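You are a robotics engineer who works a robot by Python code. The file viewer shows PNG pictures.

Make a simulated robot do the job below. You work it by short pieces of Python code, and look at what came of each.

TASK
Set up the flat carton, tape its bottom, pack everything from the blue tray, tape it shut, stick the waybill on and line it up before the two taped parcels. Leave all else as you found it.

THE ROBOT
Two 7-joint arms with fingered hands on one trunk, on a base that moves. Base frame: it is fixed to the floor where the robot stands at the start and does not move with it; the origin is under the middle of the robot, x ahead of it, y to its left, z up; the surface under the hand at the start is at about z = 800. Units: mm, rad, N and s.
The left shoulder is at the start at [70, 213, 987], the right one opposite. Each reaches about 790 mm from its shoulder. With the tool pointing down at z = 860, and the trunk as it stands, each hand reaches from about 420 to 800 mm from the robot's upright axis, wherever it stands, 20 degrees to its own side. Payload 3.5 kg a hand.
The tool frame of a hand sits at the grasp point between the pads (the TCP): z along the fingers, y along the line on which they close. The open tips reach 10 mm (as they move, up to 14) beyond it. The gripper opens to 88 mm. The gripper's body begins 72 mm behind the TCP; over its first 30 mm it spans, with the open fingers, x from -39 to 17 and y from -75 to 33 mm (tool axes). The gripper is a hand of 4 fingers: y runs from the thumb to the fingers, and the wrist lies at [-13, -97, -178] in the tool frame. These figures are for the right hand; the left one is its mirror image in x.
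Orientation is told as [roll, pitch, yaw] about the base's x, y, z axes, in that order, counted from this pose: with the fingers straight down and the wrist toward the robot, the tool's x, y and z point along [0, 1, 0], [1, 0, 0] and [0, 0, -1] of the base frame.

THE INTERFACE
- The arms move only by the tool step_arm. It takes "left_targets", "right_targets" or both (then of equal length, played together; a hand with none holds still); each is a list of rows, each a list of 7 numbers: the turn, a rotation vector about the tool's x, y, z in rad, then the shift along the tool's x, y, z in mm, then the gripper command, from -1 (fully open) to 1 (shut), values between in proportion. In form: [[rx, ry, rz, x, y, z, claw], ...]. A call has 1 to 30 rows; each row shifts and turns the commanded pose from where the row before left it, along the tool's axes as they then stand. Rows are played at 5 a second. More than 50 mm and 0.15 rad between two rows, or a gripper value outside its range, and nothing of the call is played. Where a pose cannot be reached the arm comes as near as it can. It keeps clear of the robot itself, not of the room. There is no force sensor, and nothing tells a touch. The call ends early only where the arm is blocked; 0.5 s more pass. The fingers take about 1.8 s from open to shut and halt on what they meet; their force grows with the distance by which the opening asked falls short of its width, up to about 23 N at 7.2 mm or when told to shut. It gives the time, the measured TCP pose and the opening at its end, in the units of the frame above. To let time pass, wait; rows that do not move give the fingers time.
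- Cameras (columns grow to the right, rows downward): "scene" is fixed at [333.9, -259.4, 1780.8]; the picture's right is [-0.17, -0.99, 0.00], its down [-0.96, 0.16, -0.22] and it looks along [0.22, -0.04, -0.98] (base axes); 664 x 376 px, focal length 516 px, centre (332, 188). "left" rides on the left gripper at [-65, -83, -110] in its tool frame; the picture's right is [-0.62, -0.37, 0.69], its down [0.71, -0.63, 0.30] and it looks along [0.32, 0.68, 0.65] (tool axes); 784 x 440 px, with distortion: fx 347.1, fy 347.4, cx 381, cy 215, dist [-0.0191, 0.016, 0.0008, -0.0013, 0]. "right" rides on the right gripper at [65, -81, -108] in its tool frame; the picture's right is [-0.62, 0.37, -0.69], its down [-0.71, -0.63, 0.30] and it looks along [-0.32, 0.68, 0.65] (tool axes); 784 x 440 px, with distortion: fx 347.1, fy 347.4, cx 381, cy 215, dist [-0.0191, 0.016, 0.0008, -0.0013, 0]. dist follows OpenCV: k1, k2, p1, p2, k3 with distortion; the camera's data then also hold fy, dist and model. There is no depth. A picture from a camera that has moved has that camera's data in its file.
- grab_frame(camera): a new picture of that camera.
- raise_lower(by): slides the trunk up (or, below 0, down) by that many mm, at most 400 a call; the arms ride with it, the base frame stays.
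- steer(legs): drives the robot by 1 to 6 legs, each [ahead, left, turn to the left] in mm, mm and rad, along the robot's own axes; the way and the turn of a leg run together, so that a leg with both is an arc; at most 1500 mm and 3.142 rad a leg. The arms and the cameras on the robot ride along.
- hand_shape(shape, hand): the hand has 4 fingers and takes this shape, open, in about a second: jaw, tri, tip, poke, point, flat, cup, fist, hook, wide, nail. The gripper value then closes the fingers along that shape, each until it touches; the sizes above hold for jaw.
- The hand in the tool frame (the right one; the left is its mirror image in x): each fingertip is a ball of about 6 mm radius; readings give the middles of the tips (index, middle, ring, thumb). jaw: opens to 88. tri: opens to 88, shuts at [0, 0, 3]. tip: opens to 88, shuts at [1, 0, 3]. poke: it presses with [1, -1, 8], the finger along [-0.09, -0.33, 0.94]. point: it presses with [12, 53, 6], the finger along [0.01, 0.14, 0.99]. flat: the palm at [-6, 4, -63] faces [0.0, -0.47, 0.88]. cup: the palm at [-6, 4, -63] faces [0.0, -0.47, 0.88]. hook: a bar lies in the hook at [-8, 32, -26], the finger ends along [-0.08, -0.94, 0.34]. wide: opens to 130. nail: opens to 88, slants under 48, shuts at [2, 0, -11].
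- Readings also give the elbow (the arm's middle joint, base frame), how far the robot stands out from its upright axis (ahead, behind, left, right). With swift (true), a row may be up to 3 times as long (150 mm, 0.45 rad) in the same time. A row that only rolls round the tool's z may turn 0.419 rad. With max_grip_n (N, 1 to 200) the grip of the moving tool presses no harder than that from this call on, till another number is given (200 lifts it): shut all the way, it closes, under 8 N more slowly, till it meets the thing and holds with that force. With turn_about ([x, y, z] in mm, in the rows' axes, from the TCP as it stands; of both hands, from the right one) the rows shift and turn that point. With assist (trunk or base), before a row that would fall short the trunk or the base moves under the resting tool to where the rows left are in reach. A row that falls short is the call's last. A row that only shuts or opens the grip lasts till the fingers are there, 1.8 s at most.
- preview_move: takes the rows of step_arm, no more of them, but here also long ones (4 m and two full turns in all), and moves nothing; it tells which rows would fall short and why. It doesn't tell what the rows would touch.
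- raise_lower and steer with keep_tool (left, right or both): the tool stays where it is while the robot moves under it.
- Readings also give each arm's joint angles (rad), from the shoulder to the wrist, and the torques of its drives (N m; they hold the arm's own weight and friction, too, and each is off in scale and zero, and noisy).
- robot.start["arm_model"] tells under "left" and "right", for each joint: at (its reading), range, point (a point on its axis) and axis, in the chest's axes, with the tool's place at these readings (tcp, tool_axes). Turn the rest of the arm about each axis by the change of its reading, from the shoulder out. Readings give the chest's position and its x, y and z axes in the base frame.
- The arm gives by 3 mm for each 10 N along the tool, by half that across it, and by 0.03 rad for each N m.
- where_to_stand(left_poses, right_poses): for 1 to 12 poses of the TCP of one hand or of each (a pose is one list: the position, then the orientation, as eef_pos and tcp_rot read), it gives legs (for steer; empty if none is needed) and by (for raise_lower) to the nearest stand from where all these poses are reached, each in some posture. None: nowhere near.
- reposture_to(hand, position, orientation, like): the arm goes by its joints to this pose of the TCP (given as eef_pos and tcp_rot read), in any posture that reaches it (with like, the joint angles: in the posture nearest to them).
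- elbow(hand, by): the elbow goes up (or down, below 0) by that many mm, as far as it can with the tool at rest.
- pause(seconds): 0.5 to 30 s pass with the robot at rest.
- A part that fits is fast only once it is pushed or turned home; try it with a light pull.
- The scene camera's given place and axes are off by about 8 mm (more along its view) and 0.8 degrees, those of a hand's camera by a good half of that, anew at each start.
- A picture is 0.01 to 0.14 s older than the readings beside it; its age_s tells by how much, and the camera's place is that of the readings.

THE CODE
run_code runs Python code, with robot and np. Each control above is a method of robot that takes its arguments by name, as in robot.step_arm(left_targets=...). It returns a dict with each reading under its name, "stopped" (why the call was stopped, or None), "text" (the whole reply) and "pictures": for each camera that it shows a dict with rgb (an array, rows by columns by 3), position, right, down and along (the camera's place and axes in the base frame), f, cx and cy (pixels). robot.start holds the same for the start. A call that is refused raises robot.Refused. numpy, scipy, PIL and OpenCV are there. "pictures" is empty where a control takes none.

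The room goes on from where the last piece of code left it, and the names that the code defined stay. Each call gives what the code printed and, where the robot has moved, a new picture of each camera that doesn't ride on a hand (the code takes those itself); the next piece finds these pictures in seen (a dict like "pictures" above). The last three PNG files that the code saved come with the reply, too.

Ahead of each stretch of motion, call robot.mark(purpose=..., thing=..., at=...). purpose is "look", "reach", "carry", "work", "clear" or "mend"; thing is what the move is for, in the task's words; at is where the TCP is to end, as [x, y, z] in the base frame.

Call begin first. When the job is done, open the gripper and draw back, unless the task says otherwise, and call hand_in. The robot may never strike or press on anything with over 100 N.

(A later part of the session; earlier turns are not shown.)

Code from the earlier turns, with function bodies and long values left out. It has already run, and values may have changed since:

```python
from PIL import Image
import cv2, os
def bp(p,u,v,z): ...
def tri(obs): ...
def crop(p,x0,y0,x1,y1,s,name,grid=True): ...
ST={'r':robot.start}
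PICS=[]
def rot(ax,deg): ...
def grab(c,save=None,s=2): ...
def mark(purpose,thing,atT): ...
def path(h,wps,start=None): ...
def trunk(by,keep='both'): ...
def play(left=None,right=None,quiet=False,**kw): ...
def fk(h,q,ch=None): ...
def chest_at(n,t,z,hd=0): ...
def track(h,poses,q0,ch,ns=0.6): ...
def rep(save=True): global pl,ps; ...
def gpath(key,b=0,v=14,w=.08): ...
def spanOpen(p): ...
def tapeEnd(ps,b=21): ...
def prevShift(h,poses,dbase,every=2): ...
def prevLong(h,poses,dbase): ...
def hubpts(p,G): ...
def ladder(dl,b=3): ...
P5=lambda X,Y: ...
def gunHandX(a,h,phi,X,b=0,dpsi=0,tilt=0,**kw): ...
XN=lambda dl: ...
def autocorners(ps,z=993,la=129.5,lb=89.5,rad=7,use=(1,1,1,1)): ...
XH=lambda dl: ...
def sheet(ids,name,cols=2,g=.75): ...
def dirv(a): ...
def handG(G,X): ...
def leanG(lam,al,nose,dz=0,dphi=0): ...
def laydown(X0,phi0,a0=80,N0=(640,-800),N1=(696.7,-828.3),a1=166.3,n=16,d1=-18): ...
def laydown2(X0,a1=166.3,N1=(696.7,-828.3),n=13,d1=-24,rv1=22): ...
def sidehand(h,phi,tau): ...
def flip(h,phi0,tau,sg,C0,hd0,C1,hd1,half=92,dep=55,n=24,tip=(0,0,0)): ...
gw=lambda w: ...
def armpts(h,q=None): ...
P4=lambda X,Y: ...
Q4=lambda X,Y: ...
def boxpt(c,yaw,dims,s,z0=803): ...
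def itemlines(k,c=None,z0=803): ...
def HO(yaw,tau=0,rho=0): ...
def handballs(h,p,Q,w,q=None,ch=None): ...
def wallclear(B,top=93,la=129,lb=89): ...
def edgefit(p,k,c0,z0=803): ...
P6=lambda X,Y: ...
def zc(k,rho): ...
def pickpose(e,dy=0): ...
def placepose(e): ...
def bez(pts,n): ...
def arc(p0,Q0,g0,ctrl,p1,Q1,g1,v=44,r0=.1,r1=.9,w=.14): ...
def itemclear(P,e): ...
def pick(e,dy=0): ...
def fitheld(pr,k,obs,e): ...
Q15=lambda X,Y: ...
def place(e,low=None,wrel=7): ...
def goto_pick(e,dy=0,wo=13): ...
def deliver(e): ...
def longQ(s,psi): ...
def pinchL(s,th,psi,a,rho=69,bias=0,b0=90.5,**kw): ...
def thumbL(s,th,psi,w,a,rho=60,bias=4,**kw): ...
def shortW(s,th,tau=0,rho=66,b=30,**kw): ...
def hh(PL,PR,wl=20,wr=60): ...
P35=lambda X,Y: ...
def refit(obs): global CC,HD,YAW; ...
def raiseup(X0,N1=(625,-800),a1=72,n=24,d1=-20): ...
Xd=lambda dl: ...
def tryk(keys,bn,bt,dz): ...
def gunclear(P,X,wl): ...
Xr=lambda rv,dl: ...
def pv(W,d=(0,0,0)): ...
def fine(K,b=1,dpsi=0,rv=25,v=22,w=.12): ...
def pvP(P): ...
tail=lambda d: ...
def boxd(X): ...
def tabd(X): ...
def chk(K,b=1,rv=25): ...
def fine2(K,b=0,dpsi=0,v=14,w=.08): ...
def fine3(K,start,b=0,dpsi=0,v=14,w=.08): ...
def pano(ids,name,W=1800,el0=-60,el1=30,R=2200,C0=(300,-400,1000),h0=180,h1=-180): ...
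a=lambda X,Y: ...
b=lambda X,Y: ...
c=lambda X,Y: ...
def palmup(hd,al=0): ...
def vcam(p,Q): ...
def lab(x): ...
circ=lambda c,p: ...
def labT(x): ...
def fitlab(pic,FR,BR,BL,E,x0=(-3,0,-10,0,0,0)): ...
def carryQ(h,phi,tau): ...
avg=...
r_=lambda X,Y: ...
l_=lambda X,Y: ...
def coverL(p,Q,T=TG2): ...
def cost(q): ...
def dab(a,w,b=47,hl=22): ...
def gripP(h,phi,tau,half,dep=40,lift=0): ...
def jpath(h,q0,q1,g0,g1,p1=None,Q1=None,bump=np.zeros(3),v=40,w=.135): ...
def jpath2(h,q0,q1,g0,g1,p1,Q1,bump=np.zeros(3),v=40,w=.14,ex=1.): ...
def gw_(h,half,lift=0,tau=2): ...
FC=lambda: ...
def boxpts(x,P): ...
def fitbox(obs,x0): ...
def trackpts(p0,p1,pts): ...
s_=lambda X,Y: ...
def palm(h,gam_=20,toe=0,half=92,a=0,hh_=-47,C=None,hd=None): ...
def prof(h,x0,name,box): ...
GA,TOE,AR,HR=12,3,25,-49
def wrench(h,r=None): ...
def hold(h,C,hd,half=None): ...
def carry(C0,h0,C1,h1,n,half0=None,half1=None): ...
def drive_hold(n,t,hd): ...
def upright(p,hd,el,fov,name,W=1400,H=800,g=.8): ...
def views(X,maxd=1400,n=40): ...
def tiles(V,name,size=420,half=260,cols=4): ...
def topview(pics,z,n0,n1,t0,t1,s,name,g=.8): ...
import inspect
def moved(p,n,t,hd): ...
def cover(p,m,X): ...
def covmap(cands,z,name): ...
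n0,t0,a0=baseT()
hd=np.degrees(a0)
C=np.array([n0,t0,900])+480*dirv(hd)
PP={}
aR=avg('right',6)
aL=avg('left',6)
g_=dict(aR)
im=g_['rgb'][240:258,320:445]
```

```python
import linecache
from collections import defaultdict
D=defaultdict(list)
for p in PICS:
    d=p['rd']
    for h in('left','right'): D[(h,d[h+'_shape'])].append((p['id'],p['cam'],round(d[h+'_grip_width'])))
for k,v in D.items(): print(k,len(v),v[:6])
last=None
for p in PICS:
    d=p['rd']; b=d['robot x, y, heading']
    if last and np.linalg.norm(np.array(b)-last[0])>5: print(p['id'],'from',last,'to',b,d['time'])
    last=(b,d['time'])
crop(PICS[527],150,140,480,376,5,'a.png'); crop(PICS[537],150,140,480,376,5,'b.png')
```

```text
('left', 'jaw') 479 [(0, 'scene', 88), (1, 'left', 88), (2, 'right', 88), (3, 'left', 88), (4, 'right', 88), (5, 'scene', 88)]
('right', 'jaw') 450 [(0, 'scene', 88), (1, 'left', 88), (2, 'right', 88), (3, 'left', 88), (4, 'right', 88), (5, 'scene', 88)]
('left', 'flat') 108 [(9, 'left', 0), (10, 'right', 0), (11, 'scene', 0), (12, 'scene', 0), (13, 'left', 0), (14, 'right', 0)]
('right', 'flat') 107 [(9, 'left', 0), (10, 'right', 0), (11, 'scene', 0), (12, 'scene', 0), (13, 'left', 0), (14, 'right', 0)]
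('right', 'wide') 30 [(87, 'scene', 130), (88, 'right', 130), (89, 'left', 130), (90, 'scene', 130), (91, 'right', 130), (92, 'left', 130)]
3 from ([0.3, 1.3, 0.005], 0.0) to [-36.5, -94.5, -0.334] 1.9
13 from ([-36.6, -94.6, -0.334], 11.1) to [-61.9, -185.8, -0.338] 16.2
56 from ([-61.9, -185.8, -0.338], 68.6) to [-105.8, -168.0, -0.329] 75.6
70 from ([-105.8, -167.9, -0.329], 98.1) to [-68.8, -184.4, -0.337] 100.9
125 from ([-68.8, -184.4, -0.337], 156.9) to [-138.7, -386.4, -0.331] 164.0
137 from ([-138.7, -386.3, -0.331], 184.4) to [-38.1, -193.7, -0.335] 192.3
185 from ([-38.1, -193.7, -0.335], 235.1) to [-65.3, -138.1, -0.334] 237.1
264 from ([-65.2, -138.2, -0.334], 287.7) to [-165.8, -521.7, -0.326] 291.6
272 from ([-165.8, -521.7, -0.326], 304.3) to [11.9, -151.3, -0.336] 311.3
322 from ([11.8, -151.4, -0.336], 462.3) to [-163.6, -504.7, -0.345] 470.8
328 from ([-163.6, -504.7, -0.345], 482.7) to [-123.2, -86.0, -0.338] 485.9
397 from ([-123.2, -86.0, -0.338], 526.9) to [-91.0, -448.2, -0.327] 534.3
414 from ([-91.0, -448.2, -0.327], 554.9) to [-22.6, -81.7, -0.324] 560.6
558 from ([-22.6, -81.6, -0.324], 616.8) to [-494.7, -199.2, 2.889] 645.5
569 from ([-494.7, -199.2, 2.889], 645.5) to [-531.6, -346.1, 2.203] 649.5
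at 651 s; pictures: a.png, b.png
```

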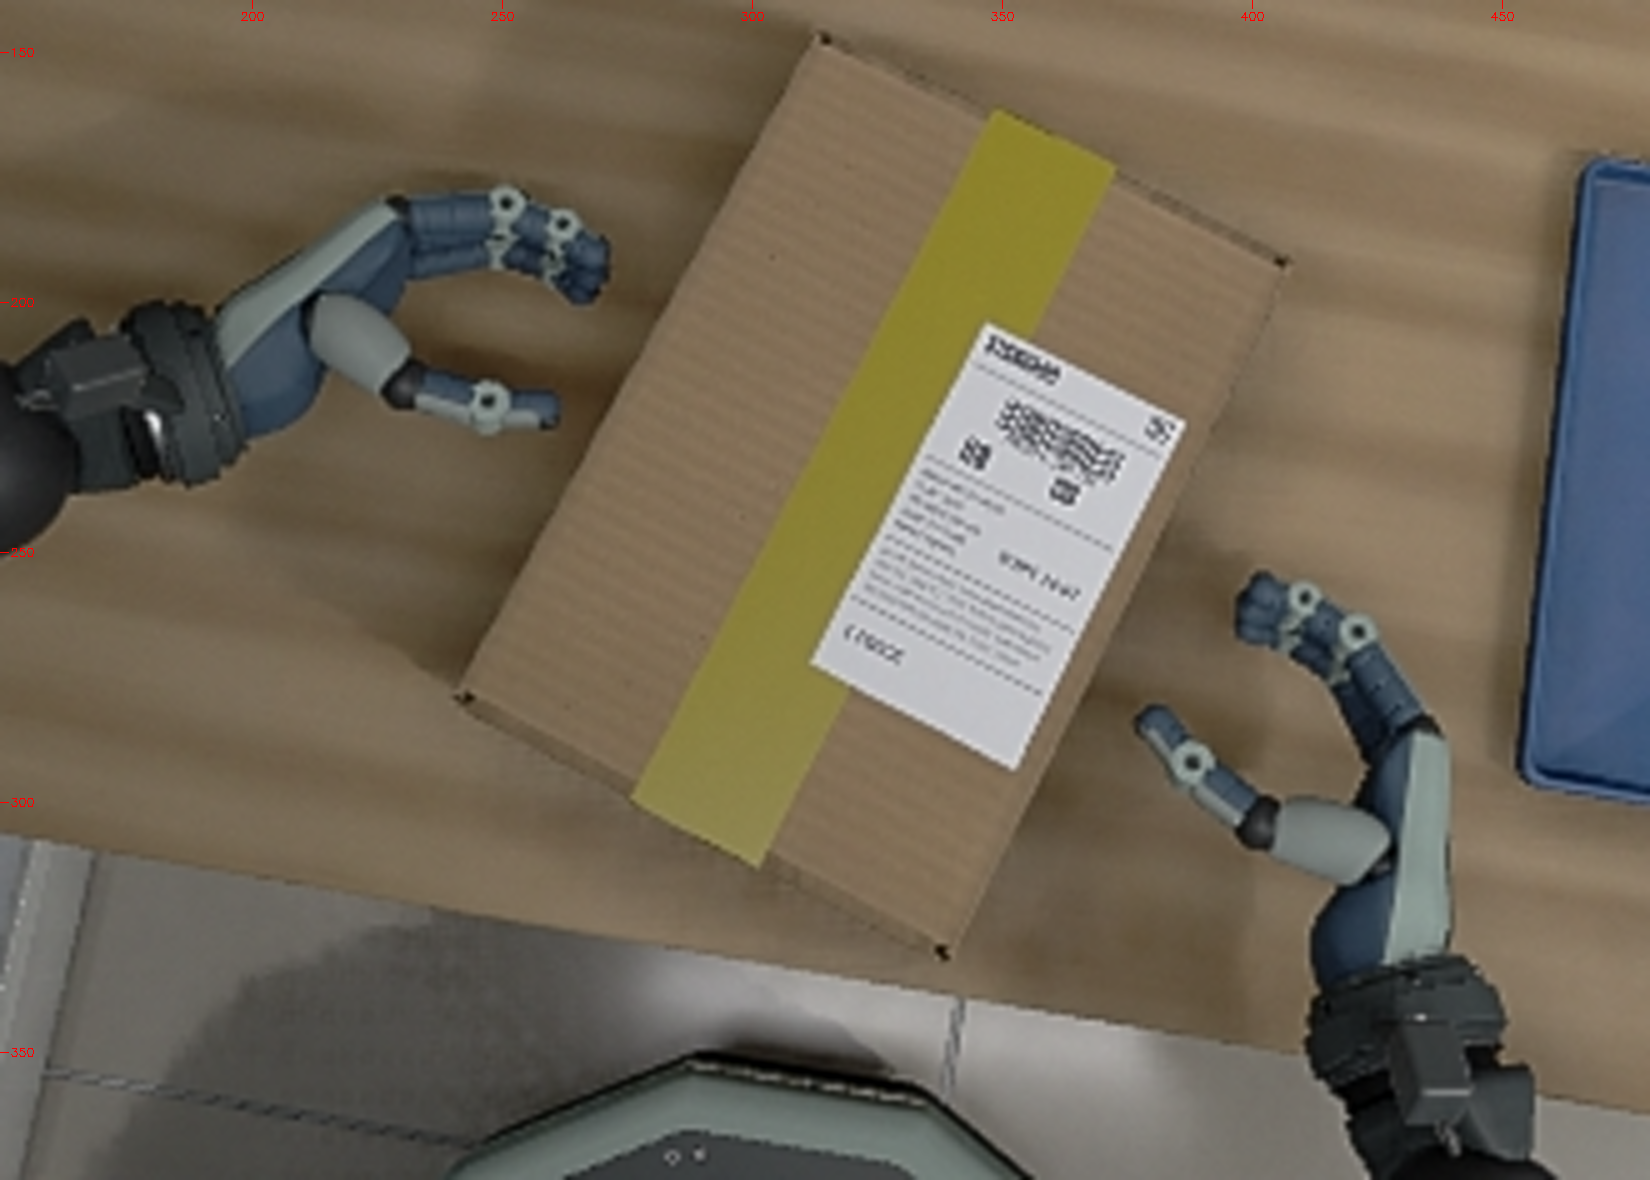

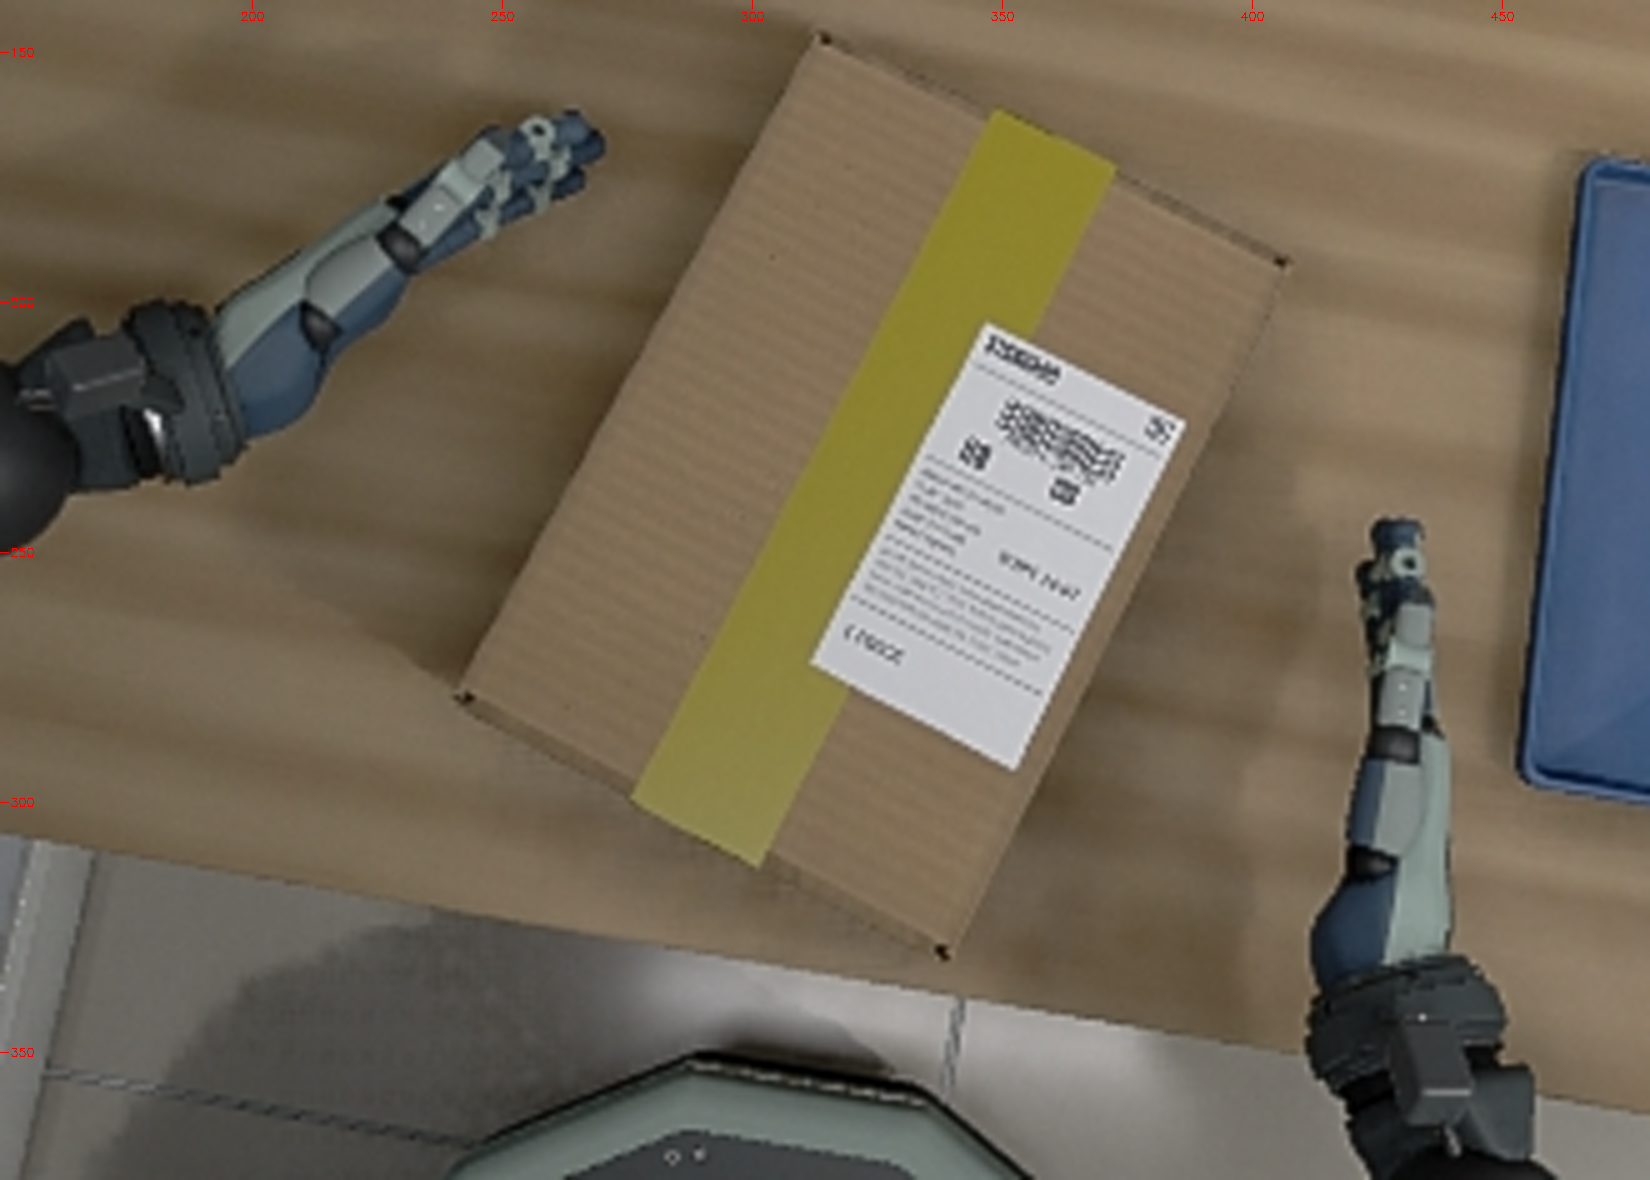

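```python
W_=D[('right','wide')]; print(W_)
seen_=set()
for i,c,w in W_:
    d=PICS[i]['rd']
    if d['time'] not in seen_: seen_.add(d['time']); print(i,d['time'],w,d['right_fingertips'])
ids=[i for i,c,w in W_]
sheet(ids[:10],'a.png'); sheet(ids[10:20],'b.png'); sheet(ids[20:30],'c.png')
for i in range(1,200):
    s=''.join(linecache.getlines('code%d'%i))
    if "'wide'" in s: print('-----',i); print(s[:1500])
```

```text
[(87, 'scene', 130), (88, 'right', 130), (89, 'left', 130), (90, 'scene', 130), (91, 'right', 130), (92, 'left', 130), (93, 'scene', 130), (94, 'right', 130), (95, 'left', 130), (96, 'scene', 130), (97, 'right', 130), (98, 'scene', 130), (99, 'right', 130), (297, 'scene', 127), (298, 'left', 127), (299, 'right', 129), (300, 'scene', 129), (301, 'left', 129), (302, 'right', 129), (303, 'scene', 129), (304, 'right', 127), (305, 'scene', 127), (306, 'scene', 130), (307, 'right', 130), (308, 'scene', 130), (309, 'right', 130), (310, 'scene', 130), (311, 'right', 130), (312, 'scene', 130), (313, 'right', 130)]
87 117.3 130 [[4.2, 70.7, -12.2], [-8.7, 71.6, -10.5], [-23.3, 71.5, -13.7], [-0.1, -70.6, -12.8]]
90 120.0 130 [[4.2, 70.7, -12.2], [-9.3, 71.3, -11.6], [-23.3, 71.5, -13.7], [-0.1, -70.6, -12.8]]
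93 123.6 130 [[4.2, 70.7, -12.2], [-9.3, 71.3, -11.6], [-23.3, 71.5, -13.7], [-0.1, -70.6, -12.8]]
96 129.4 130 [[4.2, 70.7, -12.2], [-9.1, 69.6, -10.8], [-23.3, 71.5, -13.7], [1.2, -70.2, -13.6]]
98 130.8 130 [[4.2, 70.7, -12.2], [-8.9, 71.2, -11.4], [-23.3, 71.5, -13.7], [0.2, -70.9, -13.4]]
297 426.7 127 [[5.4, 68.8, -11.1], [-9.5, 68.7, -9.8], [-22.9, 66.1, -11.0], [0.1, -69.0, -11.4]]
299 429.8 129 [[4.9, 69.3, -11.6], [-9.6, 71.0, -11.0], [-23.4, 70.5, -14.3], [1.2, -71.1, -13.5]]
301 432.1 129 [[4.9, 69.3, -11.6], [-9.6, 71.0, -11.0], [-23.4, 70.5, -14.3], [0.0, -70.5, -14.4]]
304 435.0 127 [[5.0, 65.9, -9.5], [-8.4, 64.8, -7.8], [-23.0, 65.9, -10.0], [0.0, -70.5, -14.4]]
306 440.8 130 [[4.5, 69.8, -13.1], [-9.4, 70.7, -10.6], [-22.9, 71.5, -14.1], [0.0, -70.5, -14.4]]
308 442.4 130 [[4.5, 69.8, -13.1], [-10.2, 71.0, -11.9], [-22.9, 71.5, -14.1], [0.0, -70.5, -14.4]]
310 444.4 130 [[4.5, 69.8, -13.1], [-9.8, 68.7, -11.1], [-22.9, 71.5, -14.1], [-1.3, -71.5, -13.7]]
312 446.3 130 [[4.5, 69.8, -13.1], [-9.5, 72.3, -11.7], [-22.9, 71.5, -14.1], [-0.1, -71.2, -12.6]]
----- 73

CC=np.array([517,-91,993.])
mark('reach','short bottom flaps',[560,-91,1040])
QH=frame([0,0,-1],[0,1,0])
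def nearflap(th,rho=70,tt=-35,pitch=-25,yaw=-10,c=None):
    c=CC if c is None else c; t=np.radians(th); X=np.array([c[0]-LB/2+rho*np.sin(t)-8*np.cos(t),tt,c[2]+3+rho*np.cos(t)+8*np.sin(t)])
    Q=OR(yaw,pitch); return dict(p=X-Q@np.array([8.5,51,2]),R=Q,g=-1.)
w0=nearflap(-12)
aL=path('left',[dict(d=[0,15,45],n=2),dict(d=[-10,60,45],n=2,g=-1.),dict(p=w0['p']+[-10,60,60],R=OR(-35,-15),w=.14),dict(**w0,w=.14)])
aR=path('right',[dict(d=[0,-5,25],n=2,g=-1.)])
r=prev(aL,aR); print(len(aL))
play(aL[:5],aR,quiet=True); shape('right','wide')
at 651 s; pictures: none, as the robot has not moved
```

View a.png

```text
The path a.png is not an absolute path, it should start with `/`. Maybe you meant /a.png?
```

```python
sheet([87,88,89,90,92,95,297,298,301,303],'w1.png')
```

```text
at 651 s; pictures: none, as the robot has not moved
```

```python
sheet([87,88,89,90,92,95],'a.png'); sheet([297,298,301,303,306,310],'b.png')
```

```text
at 651 s; pictures: a.png, b.png
```

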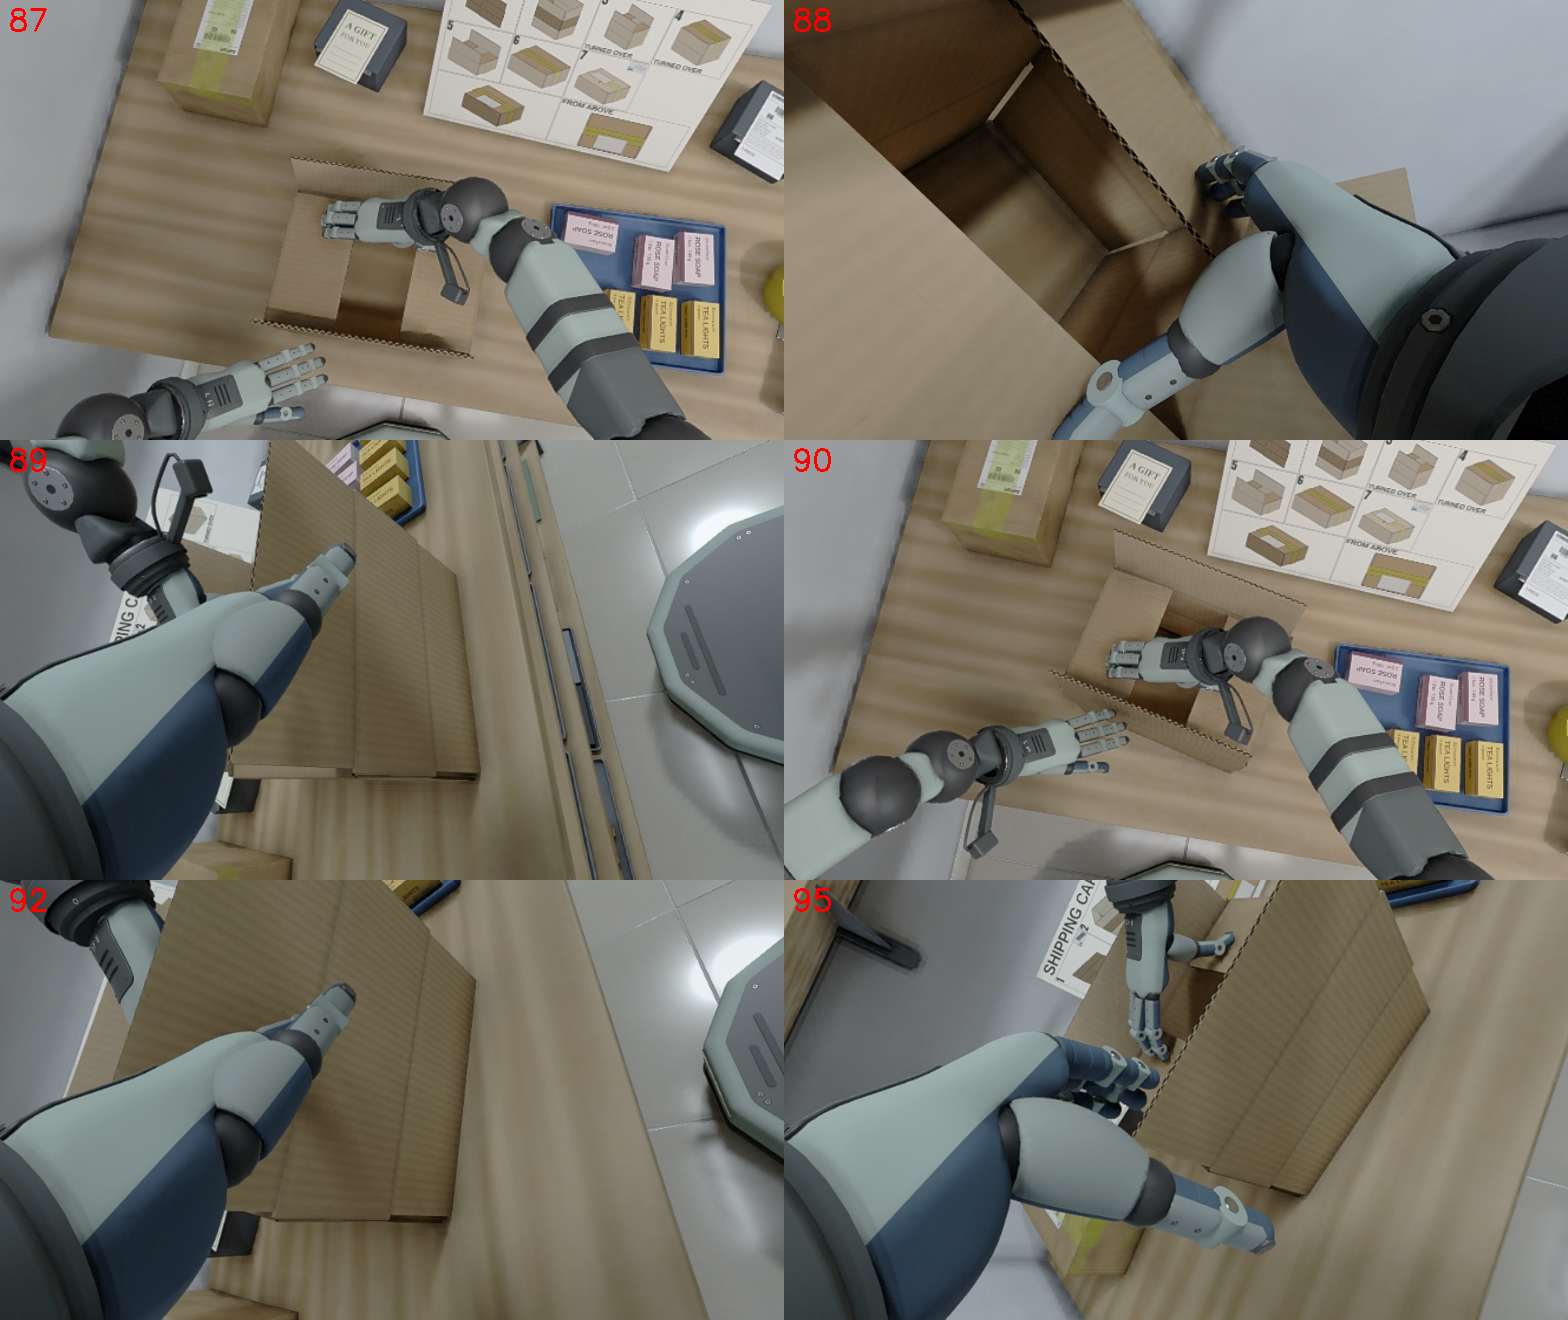

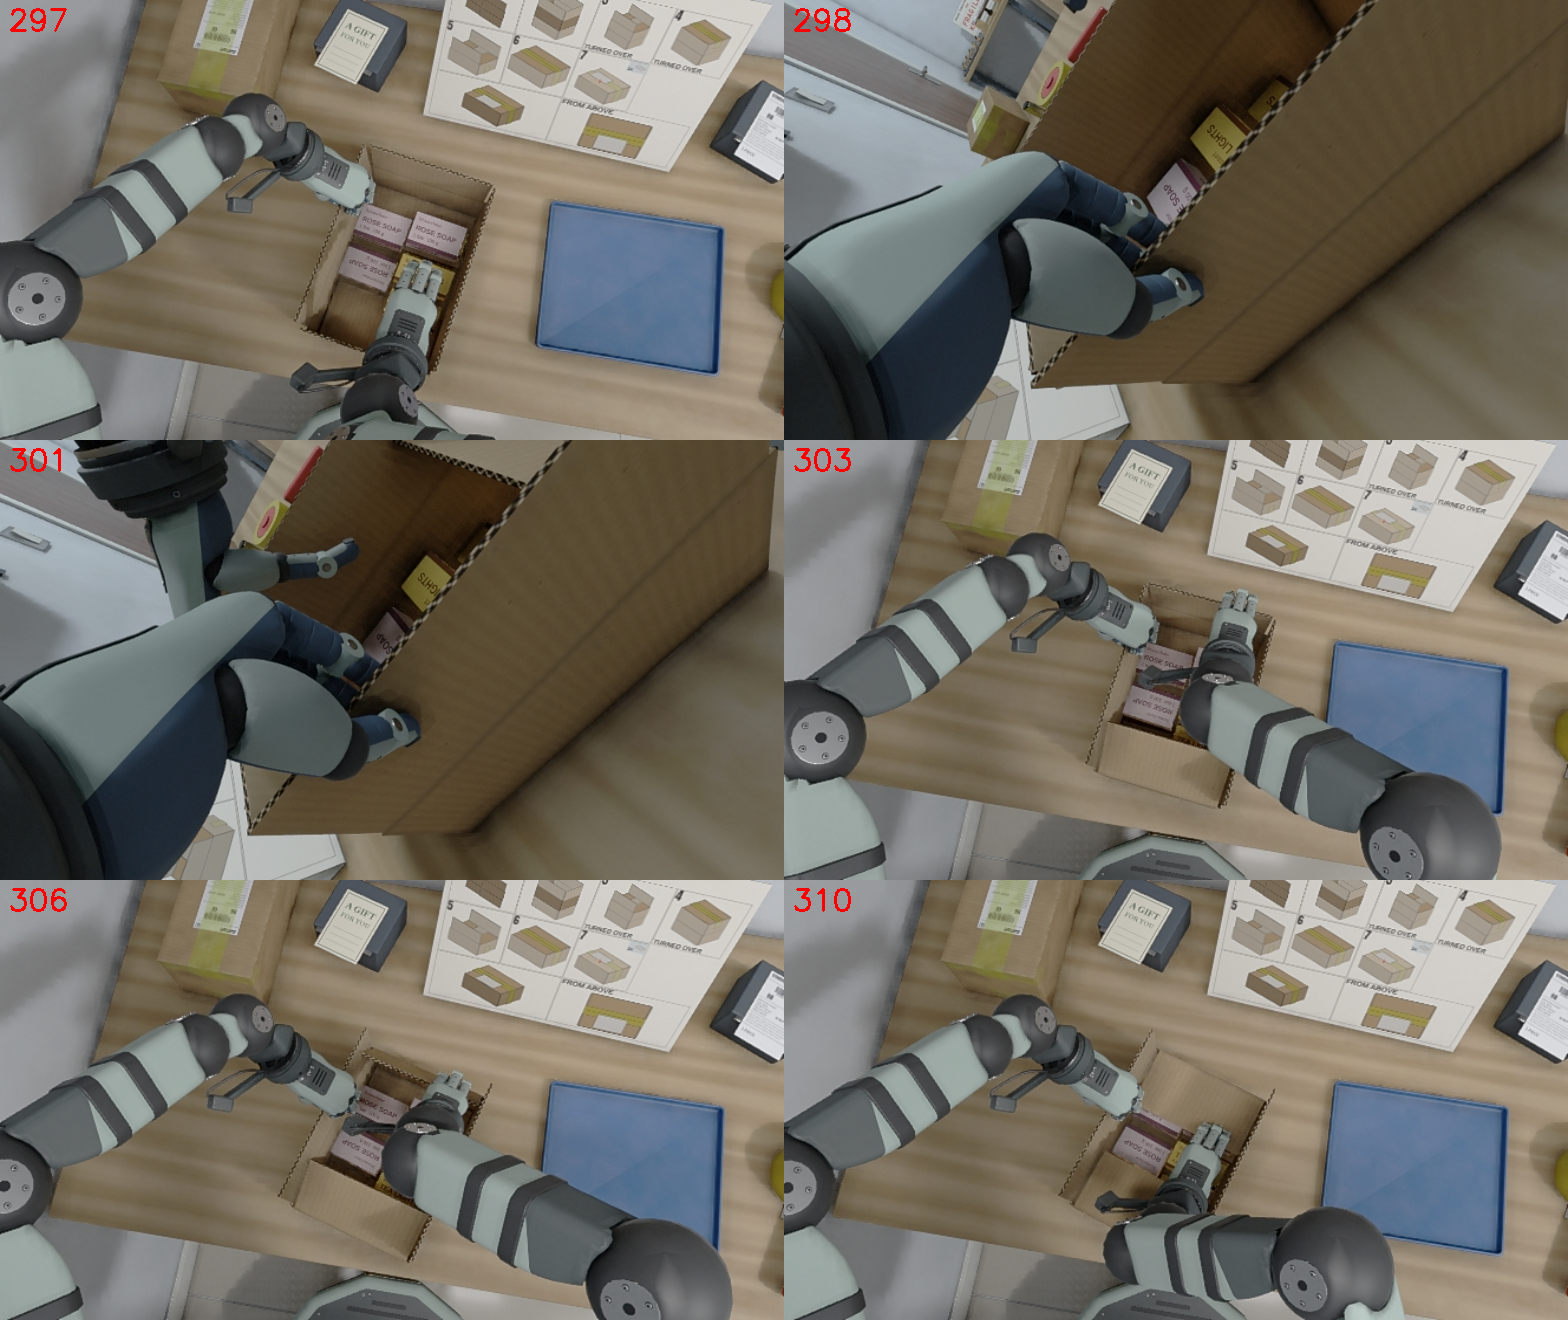

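```python
X0=np.array([-1009.,-346,92]); PS0=202.7
GP=dict(p=70,toe=2,a0=-5,z0=97)
def G(h,X,psi,roll,half,**k):
    k={**GP,**k}; p0,Q0,_=palm(h,k['p'],k['toe'],half,k['a0'],k['z0']-92,C=[0,0,0],hd=0); R_=rot('z',psi)@rot('x',-roll)
    return np.array(X,float)+R_@p0,R_@Q0,-1.
def Gpath(keys,**k):
    """keys: (X,psi,roll,half,n)"""
    out={'left':[],'right':[]}
    for (Xa,pa,ra,ha,_),(Xb,pb,rb,hb,n) in zip(keys,keys[1:]):
        for s in np.linspace(0,1,n+1)[1:]:
            for h in out: out[h].append(G(h,np.array(Xa)*(1-s)+np.array(Xb)*s,pa+(pb-pa)*s,ra+(rb-ra)*s,ha+(hb-ha)*s,**k))
    return out
qn={h:np.array(ST['r'][h+'_joint angles']) for h in('left','right')}
res=[]
import itertools,time
t_=time.time()
for p_,psi,ah,lf,cz in itertools.product([55,70,85],[10,25,40],[470,530],[-40,40],[480,580]):
    ch=chest_at(0,0,cz); X=np.array([ah,lf,92.]); X1=np.array([520,0,cz-130.])
    P=Gpath([(X+[0,0,200],psi,0,110,0),(X,psi,0,52,3),(X+[0,0,60],psi,0,52,1),(X1,p_,90,52,8)],p=p_); o=[]
    for h in P:
        Qs,e,mg,w=track(h,P[h],qn[h],ch); o.append((round(e,1),round(float(mg),2),w))
    res.append((min(o[0][1],o[1][1])-max(o[0][0],o[1][0])*.02,p_,psi,ah,lf,cz,o))
res.sort(key=lambda r:-r[0])
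for r in res[:25]: print(r)
print(time.time()-t_)
```

```text
(0.22, 85, 10, 530, -40, 580, [(0.0, 0.39, (10, 5)), (0.0, 0.22, (11, 2))])
(0.22, 85, 25, 470, 40, 580, [(0.0, 0.4, (10, 5)), (0.0, 0.22, (10, 2))])
(0.218, 70, 10, 470, -40, 480, [(0.1, 0.31, (0, 5)), (0.1, 0.22, (11, 2))])
(0.218, 70, 10, 470, -40, 580, [(0.0, 0.39, (10, 5)), (0.1, 0.22, (11, 2))])
(0.218, 70, 10, 470, 40, 480, [(0.0, 0.28, (6, 4)), (0.1, 0.22, (11, 2))])
(0.218, 70, 10, 470, 40, 580, [(0.0, 0.4, (10, 5)), (0.1, 0.22, (11, 2))])
(0.218, 70, 10, 530, -40, 480, [(0.1, 0.35, (9, 5)), (0.1, 0.22, (11, 2))])
(0.218, 70, 10, 530, -40, 580, [(0.1, 0.38, (10, 5)), (0.1, 0.22, (11, 2))])
(0.218, 70, 10, 530, 40, 480, [(0.1, 0.38, (0, 5)), (0.0, 0.22, (11, 2))])
(0.218, 70, 10, 530, 40, 580, [(0.0, 0.39, (10, 5)), (0.1, 0.22, (11, 2))])
(0.218, 70, 25, 470, 40, 580, [(0.1, 0.37, (0, 4)), (0.1, 0.22, (11, 2))])
(0.218, 70, 25, 530, 40, 480, [(0.1, 0.28, (0, 5)), (0.0, 0.22, (11, 2))])
(0.218, 70, 25, 530, 40, 580, [(0.1, 0.36, (9, 5)), (0.1, 0.22, (11, 2))])
(0.218, 85, 10, 470, -40, 480, [(0.1, 0.31, (0, 5)), (0.1, 0.22, (11, 2))])
(0.218, 85, 10, 530, -40, 480, [(0.1, 0.31, (0, 5)), (0.1, 0.22, (11, 2))])
(0.218, 85, 25, 470, -40, 580, [(0.1, 0.35, (9, 5)), (0.0, 0.22, (11, 2))])
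(0.218, 85, 25, 530, 40, 480, [(0.1, 0.29, (0, 5)), (0.0, 0.22, (11, 2))])
(0.216, 70, 25, 470, -40, 580, [(0.2, 0.27, (8, 5)), (0.1, 0.22, (11, 2))])
(0.216, 70, 25, 530, -40, 580, [(0.2, 0.3, (8, 5)), (0.1, 0.22, (11, 2))])
(0.216, 85, 25, 470, -40, 480, [(0.2, 0.23, (0, 5)), (0.2, 0.22, (11, 2))])
(0.216, 85, 25, 470, 40, 480, [(0.2, 0.26, (0, 5)), (0.1, 0.22, (11, 2))])
(0.216, 85, 25, 530, -40, 480, [(0.2, 0.27, (0, 5)), (0.0, 0.22, (11, 2))])
(0.208, 55, 10, 470, -40, 480, [(0.1, 0.27, (0, 4)), (0.1, 0.21, (11, 2))])
(0.208, 55, 10, 470, -40, 580, [(0.1, 0.36, (8, 5)), (0.1, 0.21, (11, 2))])
(0.208, 55, 10, 470, 40, 580, [(0.0, 0.36, (0, 4)), (0.1, 0.21, (11, 2))])
8.765629529953003
at 651 s; pictures: none, as the robot has not moved
```

```python
def segd(a,b,c,d):
    s=np.linspace(0,1,15)[:,None]; A=a+(b-a)*s; B=c+(d-c)*s; return np.linalg.norm(A[:,None]-B[None],axis=2).min()
def report(P,q0,ch,step=1):
    Q={h:track(h,P[h],q0[h],ch) for h in P}
    for h in P: print(h,'err %.1f margin %.2f'%Q[h][1:3],Q[h][3])
    for i in list(range(0,len(P['left']),step))+[len(P['left'])-1]:
        J={h:fk(h,Q[h][0][i],ch)[2] for h in P}
        print(i,'Lelb',J['left'][3].round(),'Lwr',J['left'][5].round(),'Relb',J['right'][3].round(),'Rwr',J['right'][5].round(),'forearms',round(segd(J['left'][3],J['left'][5],J['right'][3],J['right'][5])),Q['left'][0][i].round(1),Q['right'][0][i].round(1))
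    return {h:Q[h][0][-1] for h in P}
np.set_printoptions(linewidth=250,suppress=True)
GP.update(p=80,a0=-3,z0=100)
bh=182.; B1=np.array([*(X0[:2]-520*dirv(bh)[:2]),0]); print(B1); cz=560; ch=chest_at(B1[0],B1[1],cz,bh)
X1=B1+500*dirv(bh)+[0,0,cz-130]
P=Gpath([(X0+[0,0,220],PS0,0,110,0),(X0,PS0,0,52,3),(X0+[0,0,60],PS0,0,52,1),(X1,bh+85,90,52,8)]); q1=report(P,qn,ch)
def tiltX(npiv,t,beta,dz=0): b=np.radians(beta); return np.array([npiv-92*np.cos(b)+52*np.sin(b),t,800+dz+92*np.sin(b)+52*np.cos(b)])
for cz2,bh2 in[(1100,5),(1200,5)]:
    B2=np.array([50,-1090,0.]); ch=chest_at(50,-1090,cz2,bh2); X2=B2+500*dirv(bh2)+[0,0,cz2-130]
    P=Gpath([(X2,bh2+85,90,52,0),(tiltX(673,-1058,30),90,60,52,4)]); print(cz2); report(P,q1,ch)
```

```text
[-489.3 -327.9    0. ]
left err 0.1 margin 0.33 (11, 2)
right err 0.0 margin 0.25 (11, 2)
0 Lelb [-788. -706.  492.] Lwr [-908. -479.  429.] Relb [-845.  -24.  533.] Rwr [-1033.  -181.   429.] forearms 323 [1.3 0.6 1.7 1.8 1.1 0.3 1.4] [ 1.5  0.5  1.5  1.2  1.1 -0.3  0.4]
1 Lelb [-789. -684.  454.] Lwr [-916. -461.  356.] Relb [-845.  -47.  493.] Rwr [-1025.  -199.   356.] forearms 284 [1.2 0.6 1.6 1.7 0.9 0.4 1.2] [ 1.3  0.4  1.4  1.1  0.9 -0.3  0.4]
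2 Lelb [-786. -651.  417.] Lwr [-923. -443.  283.] Relb [-839.  -87.  451.] Rwr [-1018.  -217.   283.] forearms 245 [1.  0.4 1.6 1.4 0.7 0.4 1. ] [ 1.2  0.2  1.3  0.9  0.8 -0.3  0.3]
3 Lelb [-794. -665.  444.] Lwr [-923. -443.  343.] Relb [-845.  -58.  483.] Rwr [-1018.  -217.   343.] forearms 245 [1.1 0.5 1.6 1.6 0.9 0.4 1.1] [ 1.3  0.3  1.4  1.1  0.9 -0.3  0.4]
4 Lelb [-767. -701.  434.] Lwr [-890. -460.  350.] Relb [-857.  -78.  526.] Rwr [-1013.  -253.   398.] forearms 245 [1.  0.6 1.7 1.8 0.7 0.5 1.2] [ 1.5  0.3  1.3  1.2  1.  -0.2  0.4]
5 Lelb [-738. -724.  419.] Lwr [-855. -465.  351.] Relb [-860. -103.  577.] Rwr [-997. -288.  445.] forearms 245 [0.9 0.7 1.7 1.9 0.4 0.7 1.1] [ 1.7  0.2  1.2  1.3  1.1 -0.2  0.5]
6 Lelb [-715. -728.  397.] Lwr [-821. -458.  347.] Relb [-853. -129.  628.] Rwr [-970. -318.  483.] forearms 245 [ 0.8  0.7  1.7  2.  -0.1  0.8  0.9] [ 1.8  0.1  1.1  1.4  1.1 -0.2  0.5]
7 Lelb [-700. -705.  362.] Lwr [-794. -439.  339.] Relb [-837. -152.  674.] Rwr [-936. -339.  512.] forearms 245 [ 0.7  0.7  1.6  2.1 -0.7  0.8  0.5] [ 2.  -0.   1.   1.6  1.1 -0.1  0.5]
8 Lelb [-682. -660.  322.] Lwr [-776. -412.  330.] Relb [-816. -168.  710.] Rwr [-897. -349.  534.] forearms 245 [ 0.5  0.5  1.6  2.  -1.1  0.6  0.2] [ 2.2 -0.1  1.   1.7  1.1  0.   0.6]
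9 Lelb [-640. -605.  285.] Lwr [-769. -379.  320.] Relb [-793. -179.  739.] Rwr [-858. -348.  547.] forearms 245 [ 0.3  0.3  1.8  1.9 -1.1  0.3 -0.1] [ 2.3 -0.1  1.   1.9  1.1  0.1  0.6]
10 Lelb [-611. -547.  270.] Lwr [-776. -345.  312.] Relb [-770. -185.  763.] Rwr [-823. -335.  553.] forearms 245 [ 0.2  0.1  2.   1.8 -1.1 -0.  -0.1] [ 2.4 -0.1  1.   2.1  1.1  0.3  0.6]
11 Lelb [-609. -498.  273.] Lwr [-796. -313.  307.] Relb [-750. -191.  780.] Rwr [-797. -313.  553.] forearms 245 [ 0.1 -0.1  2.1  1.7 -1.1 -0.3 -0.2] [ 2.5 -0.1  1.   2.2  1.1  0.5  0.7]
11 Lelb [-609. -498.  273.] Lwr [-796. -313.  307.] Relb [-750. -191.  780.] Rwr [-797. -313.  553.] forearms 245 [ 0.1 -0.1  2.1  1.7 -1.1 -0.3 -0.2] [ 2.5 -0.1  1.   2.2  1.1  0.5  0.7]
1100
left err 0.0 margin 0.24 (3, 2)
right err 0.0 margin 0.39 (0, 4)
0 Lelb [ 161. -920.  814.] Lwr [  361. -1091.   854.] Relb [  347. -1254.  1304.] Rwr [  393. -1091.  1097.] forearms 245 [ 0.1 -0.1  2.1  1.7 -1.1 -0.2 -0.2] [2.4 0.  1.  2.1 1.  0.5 0.4]
1 Lelb [ 168. -926.  817.] Lwr [  368. -1094.   861.] Relb [  364. -1278.  1289.] Rwr [  431. -1094.  1098.] forearms 245 [ 0.2 -0.1  2.1  1.6 -1.1 -0.  -0.2] [2.3 0.1 0.9 2.  0.9 0.4 0.2]
2 Lelb [ 180. -931.  821.] Lwr [  378. -1097.   870.] Relb [  378. -1290.  1272.] Rwr [  472. -1097.  1097.] forearms 245 [ 0.2 -0.1  2.1  1.6 -1.1  0.1 -0.3] [2.2 0.1 0.9 1.9 0.8 0.2 0.1]
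3 Lelb [ 195. -936.  827.] Lwr [  393. -1100.   880.] Relb [  390. -1291.  1253.] Rwr [  516. -1100.  1092.] forearms 245 [ 0.3 -0.2  2.1  1.6 -1.1  0.3 -0.3] [ 2.2  0.1  0.9  1.7  0.8  0.  -0.1]
3 Lelb [ 195. -936.  827.] Lwr [  393. -1100.   880.] Relb [  390. -1291.  1253.] Rwr [  516. -1100.  1092.] forearms 245 [ 0.3 -0.2  2.1  1.6 -1.1  0.3 -0.3] [ 2.2  0.1  0.9  1.7  0.8  0.  -0.1]
1200
left err 0.0 margin 0.24 (3, 2)
right err 0.0 margin 0.37 (0, 2)
0 Lelb [ 157. -922.  914.] Lwr [  361. -1091.   929.] Relb [  360. -1245.  1388.] Rwr [  393. -1091.  1172.] forearms 245 [ 0.1 -0.1  2.1  1.6 -1.1 -0.2 -0.1] [ 2.3 -0.   0.9  2.1  1.   0.5  0.5]
1 Lelb [ 162. -927.  916.] Lwr [  368. -1094.   911.] Relb [  386. -1265.  1358.] Rwr [  431. -1094.  1148.] forearms 245 [ 0.1 -0.1  2.1  1.5 -1.1 -0.1 -0.1] [2.2 0.  0.9 2.  0.9 0.5 0.2]
2 Lelb [ 173. -932.  920.] Lwr [  378. -1097.   895.] Relb [  404. -1275.  1326.] Rwr [  472. -1097.  1122.] forearms 245 [ 0.2 -0.1  2.1  1.3 -1.1 -0.  -0. ] [2.1 0.1 0.8 1.8 0.8 0.4 0.1]
3 Lelb [ 189. -937.  925.] Lwr [  393. -1100.   880.] Relb [  417. -1275.  1292.] Rwr [  516. -1100.  1092.] forearms 245 [ 0.2 -0.2  2.1  1.2 -1.1  0.1  0.1] [ 2.   0.1  0.8  1.6  0.7  0.2 -0.1]
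3 Lelb [ 189. -937.  925.] Lwr [  393. -1100.   880.] Relb [  417. -1275.  1292.] Rwr [  516. -1100.  1092.] forearms 245 [ 0.2 -0.2  2.1  1.2 -1.1  0.1  0.1] [ 2.   0.1  0.8  1.6  0.7  0.2 -0.1]
at 651 s; pictures: none, as the robot has not moved
```

```python
mark('mend','the fallen carton',G('right',X0,PS0,0,52)[0])
trunk(-400,None); trunk(600-ST['r']['chest position'][2],None)
pR=grab('right','r.png'); pL=grab('left','l.png')
```

```text
left [-845.6 -289.7  473.3] rpy [ -59.    47.8 -175.7] w 0.0 flat elb [-847.3 -722.5  635.3]  err [0. 0. 0.] [0. 0. 0.]
right [-749.  -150.5  474.8] rpy [ 59.1  47.8 106. ] w 80.5 flat elb [-346.2    4.1  657.7]  err [0. 0. 0.] [0. 0. 0.]
t 657.0 base [-389.347, -500.792, 2.536] chest z 696.7 stopped None
left [-845.9 -289.   375. ] rpy [ -58.9   47.9 -175.7] w 0.0 flat elb [-846.4 -720.8  541.6]  err [0. 0. 0.] [0. 0. 0.]
right [-748.2 -150.5  378.5] rpy [ 59.1  47.8 106.2] w 80.5 flat elb [-344.7    2.8  556.3]  err [0. 0. 0.] [0. 0. 0.]
t 658.7 base [-389.347, -500.792, 2.536] chest z 598.8 stopped None
at 659 s; pictures: scene, r.png, l.png
```

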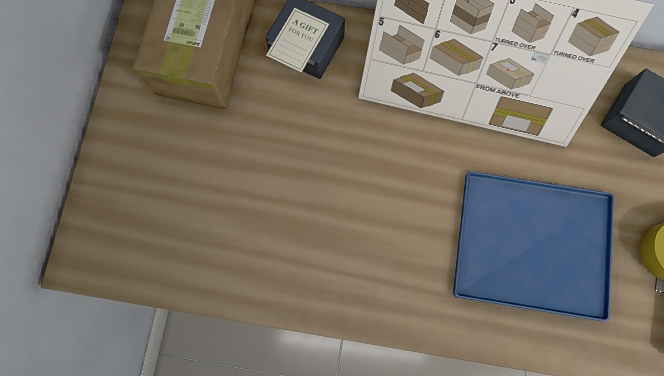

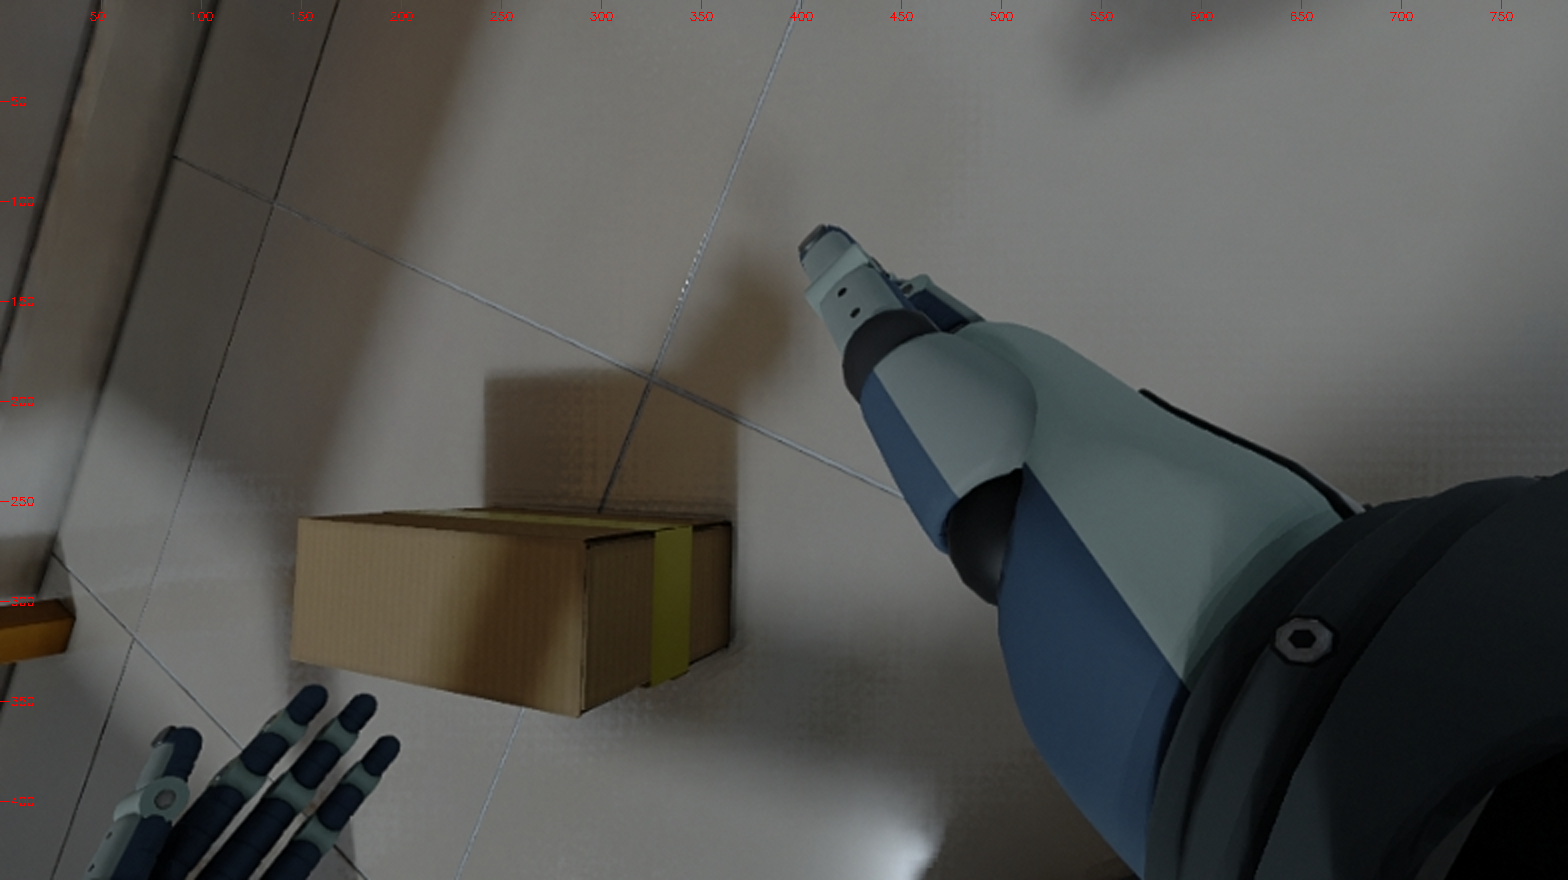

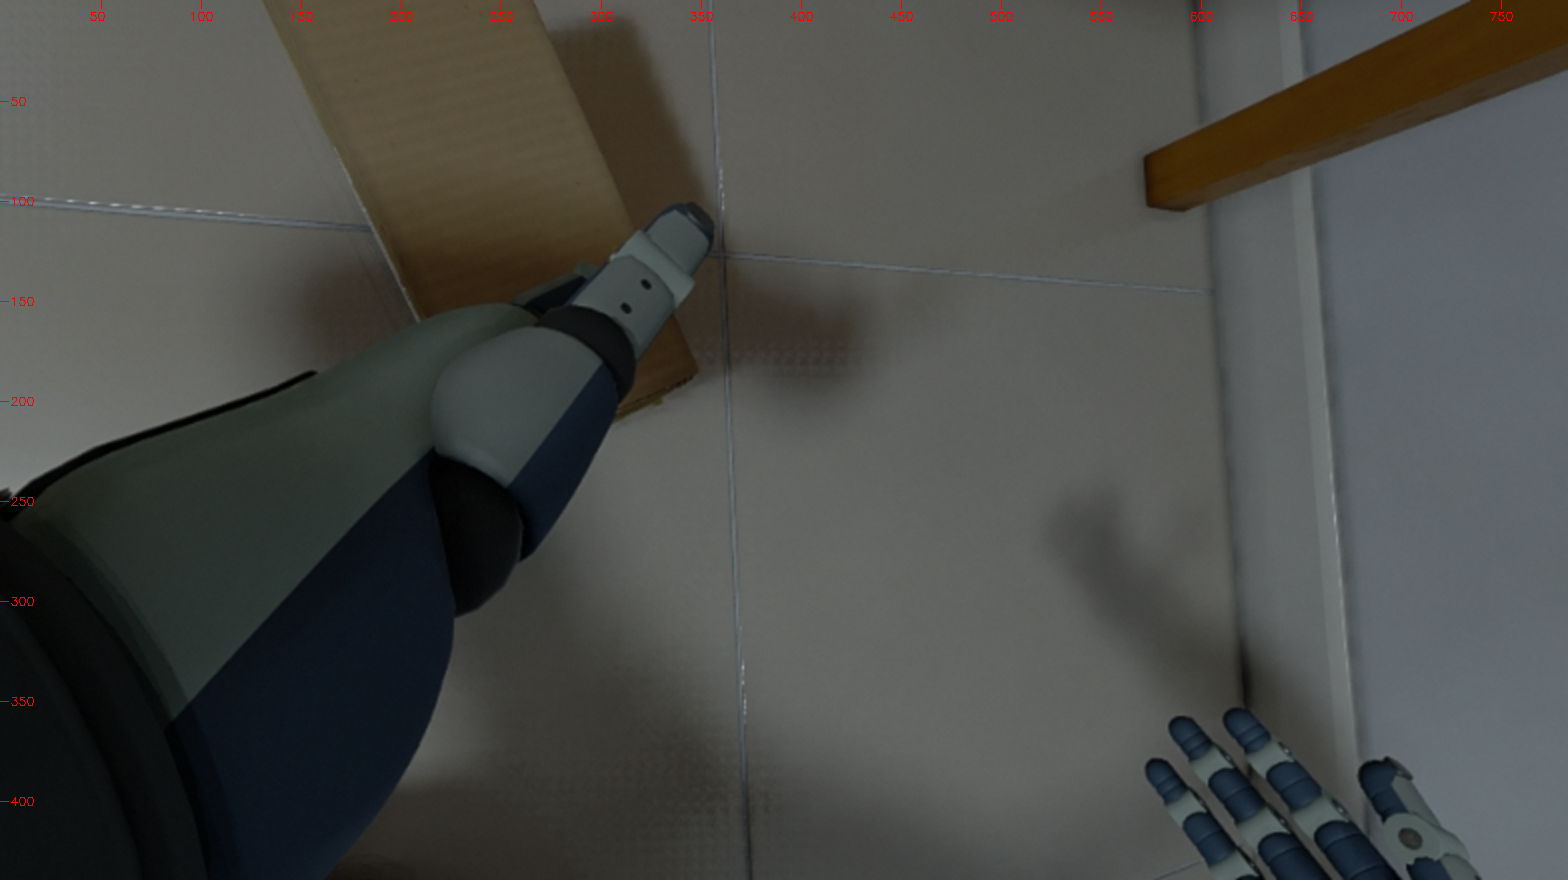

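```python
aR=avg('right',6); aL=avg('left',6)
g_=dict(aR); g_['rgb']=((aR['rgb']/255.)**.55*255).astype(np.uint8); crop(g_,130,235,390,370,6,'a.png')
g_=dict(aL); g_['rgb']=((aL['rgb']/255.)**.55*255).astype(np.uint8); crop(g_,110,0,370,220,5,'b.png')
for u,v in[(149,259),(292,271),(289.5,357.5),(145.5,330)]: print(np.round(bp(aR,u,v,184)),end=' ')
print(np.round(bp(aR,365,261,0)),np.round(bp(aR,365,323,0)),aR['position'],aL['position'])
```

```text
[-1149.  -350.   184.] [-909. -250.  184.] [-869. -343.  184.] [-1108.  -445.   184.] [-903. -249.    0.] [-861. -341.    0.] [-688.6 -106.   520.8] [-869.3 -350.3  511.9]
at 659 s; pictures: a.png, b.png
```

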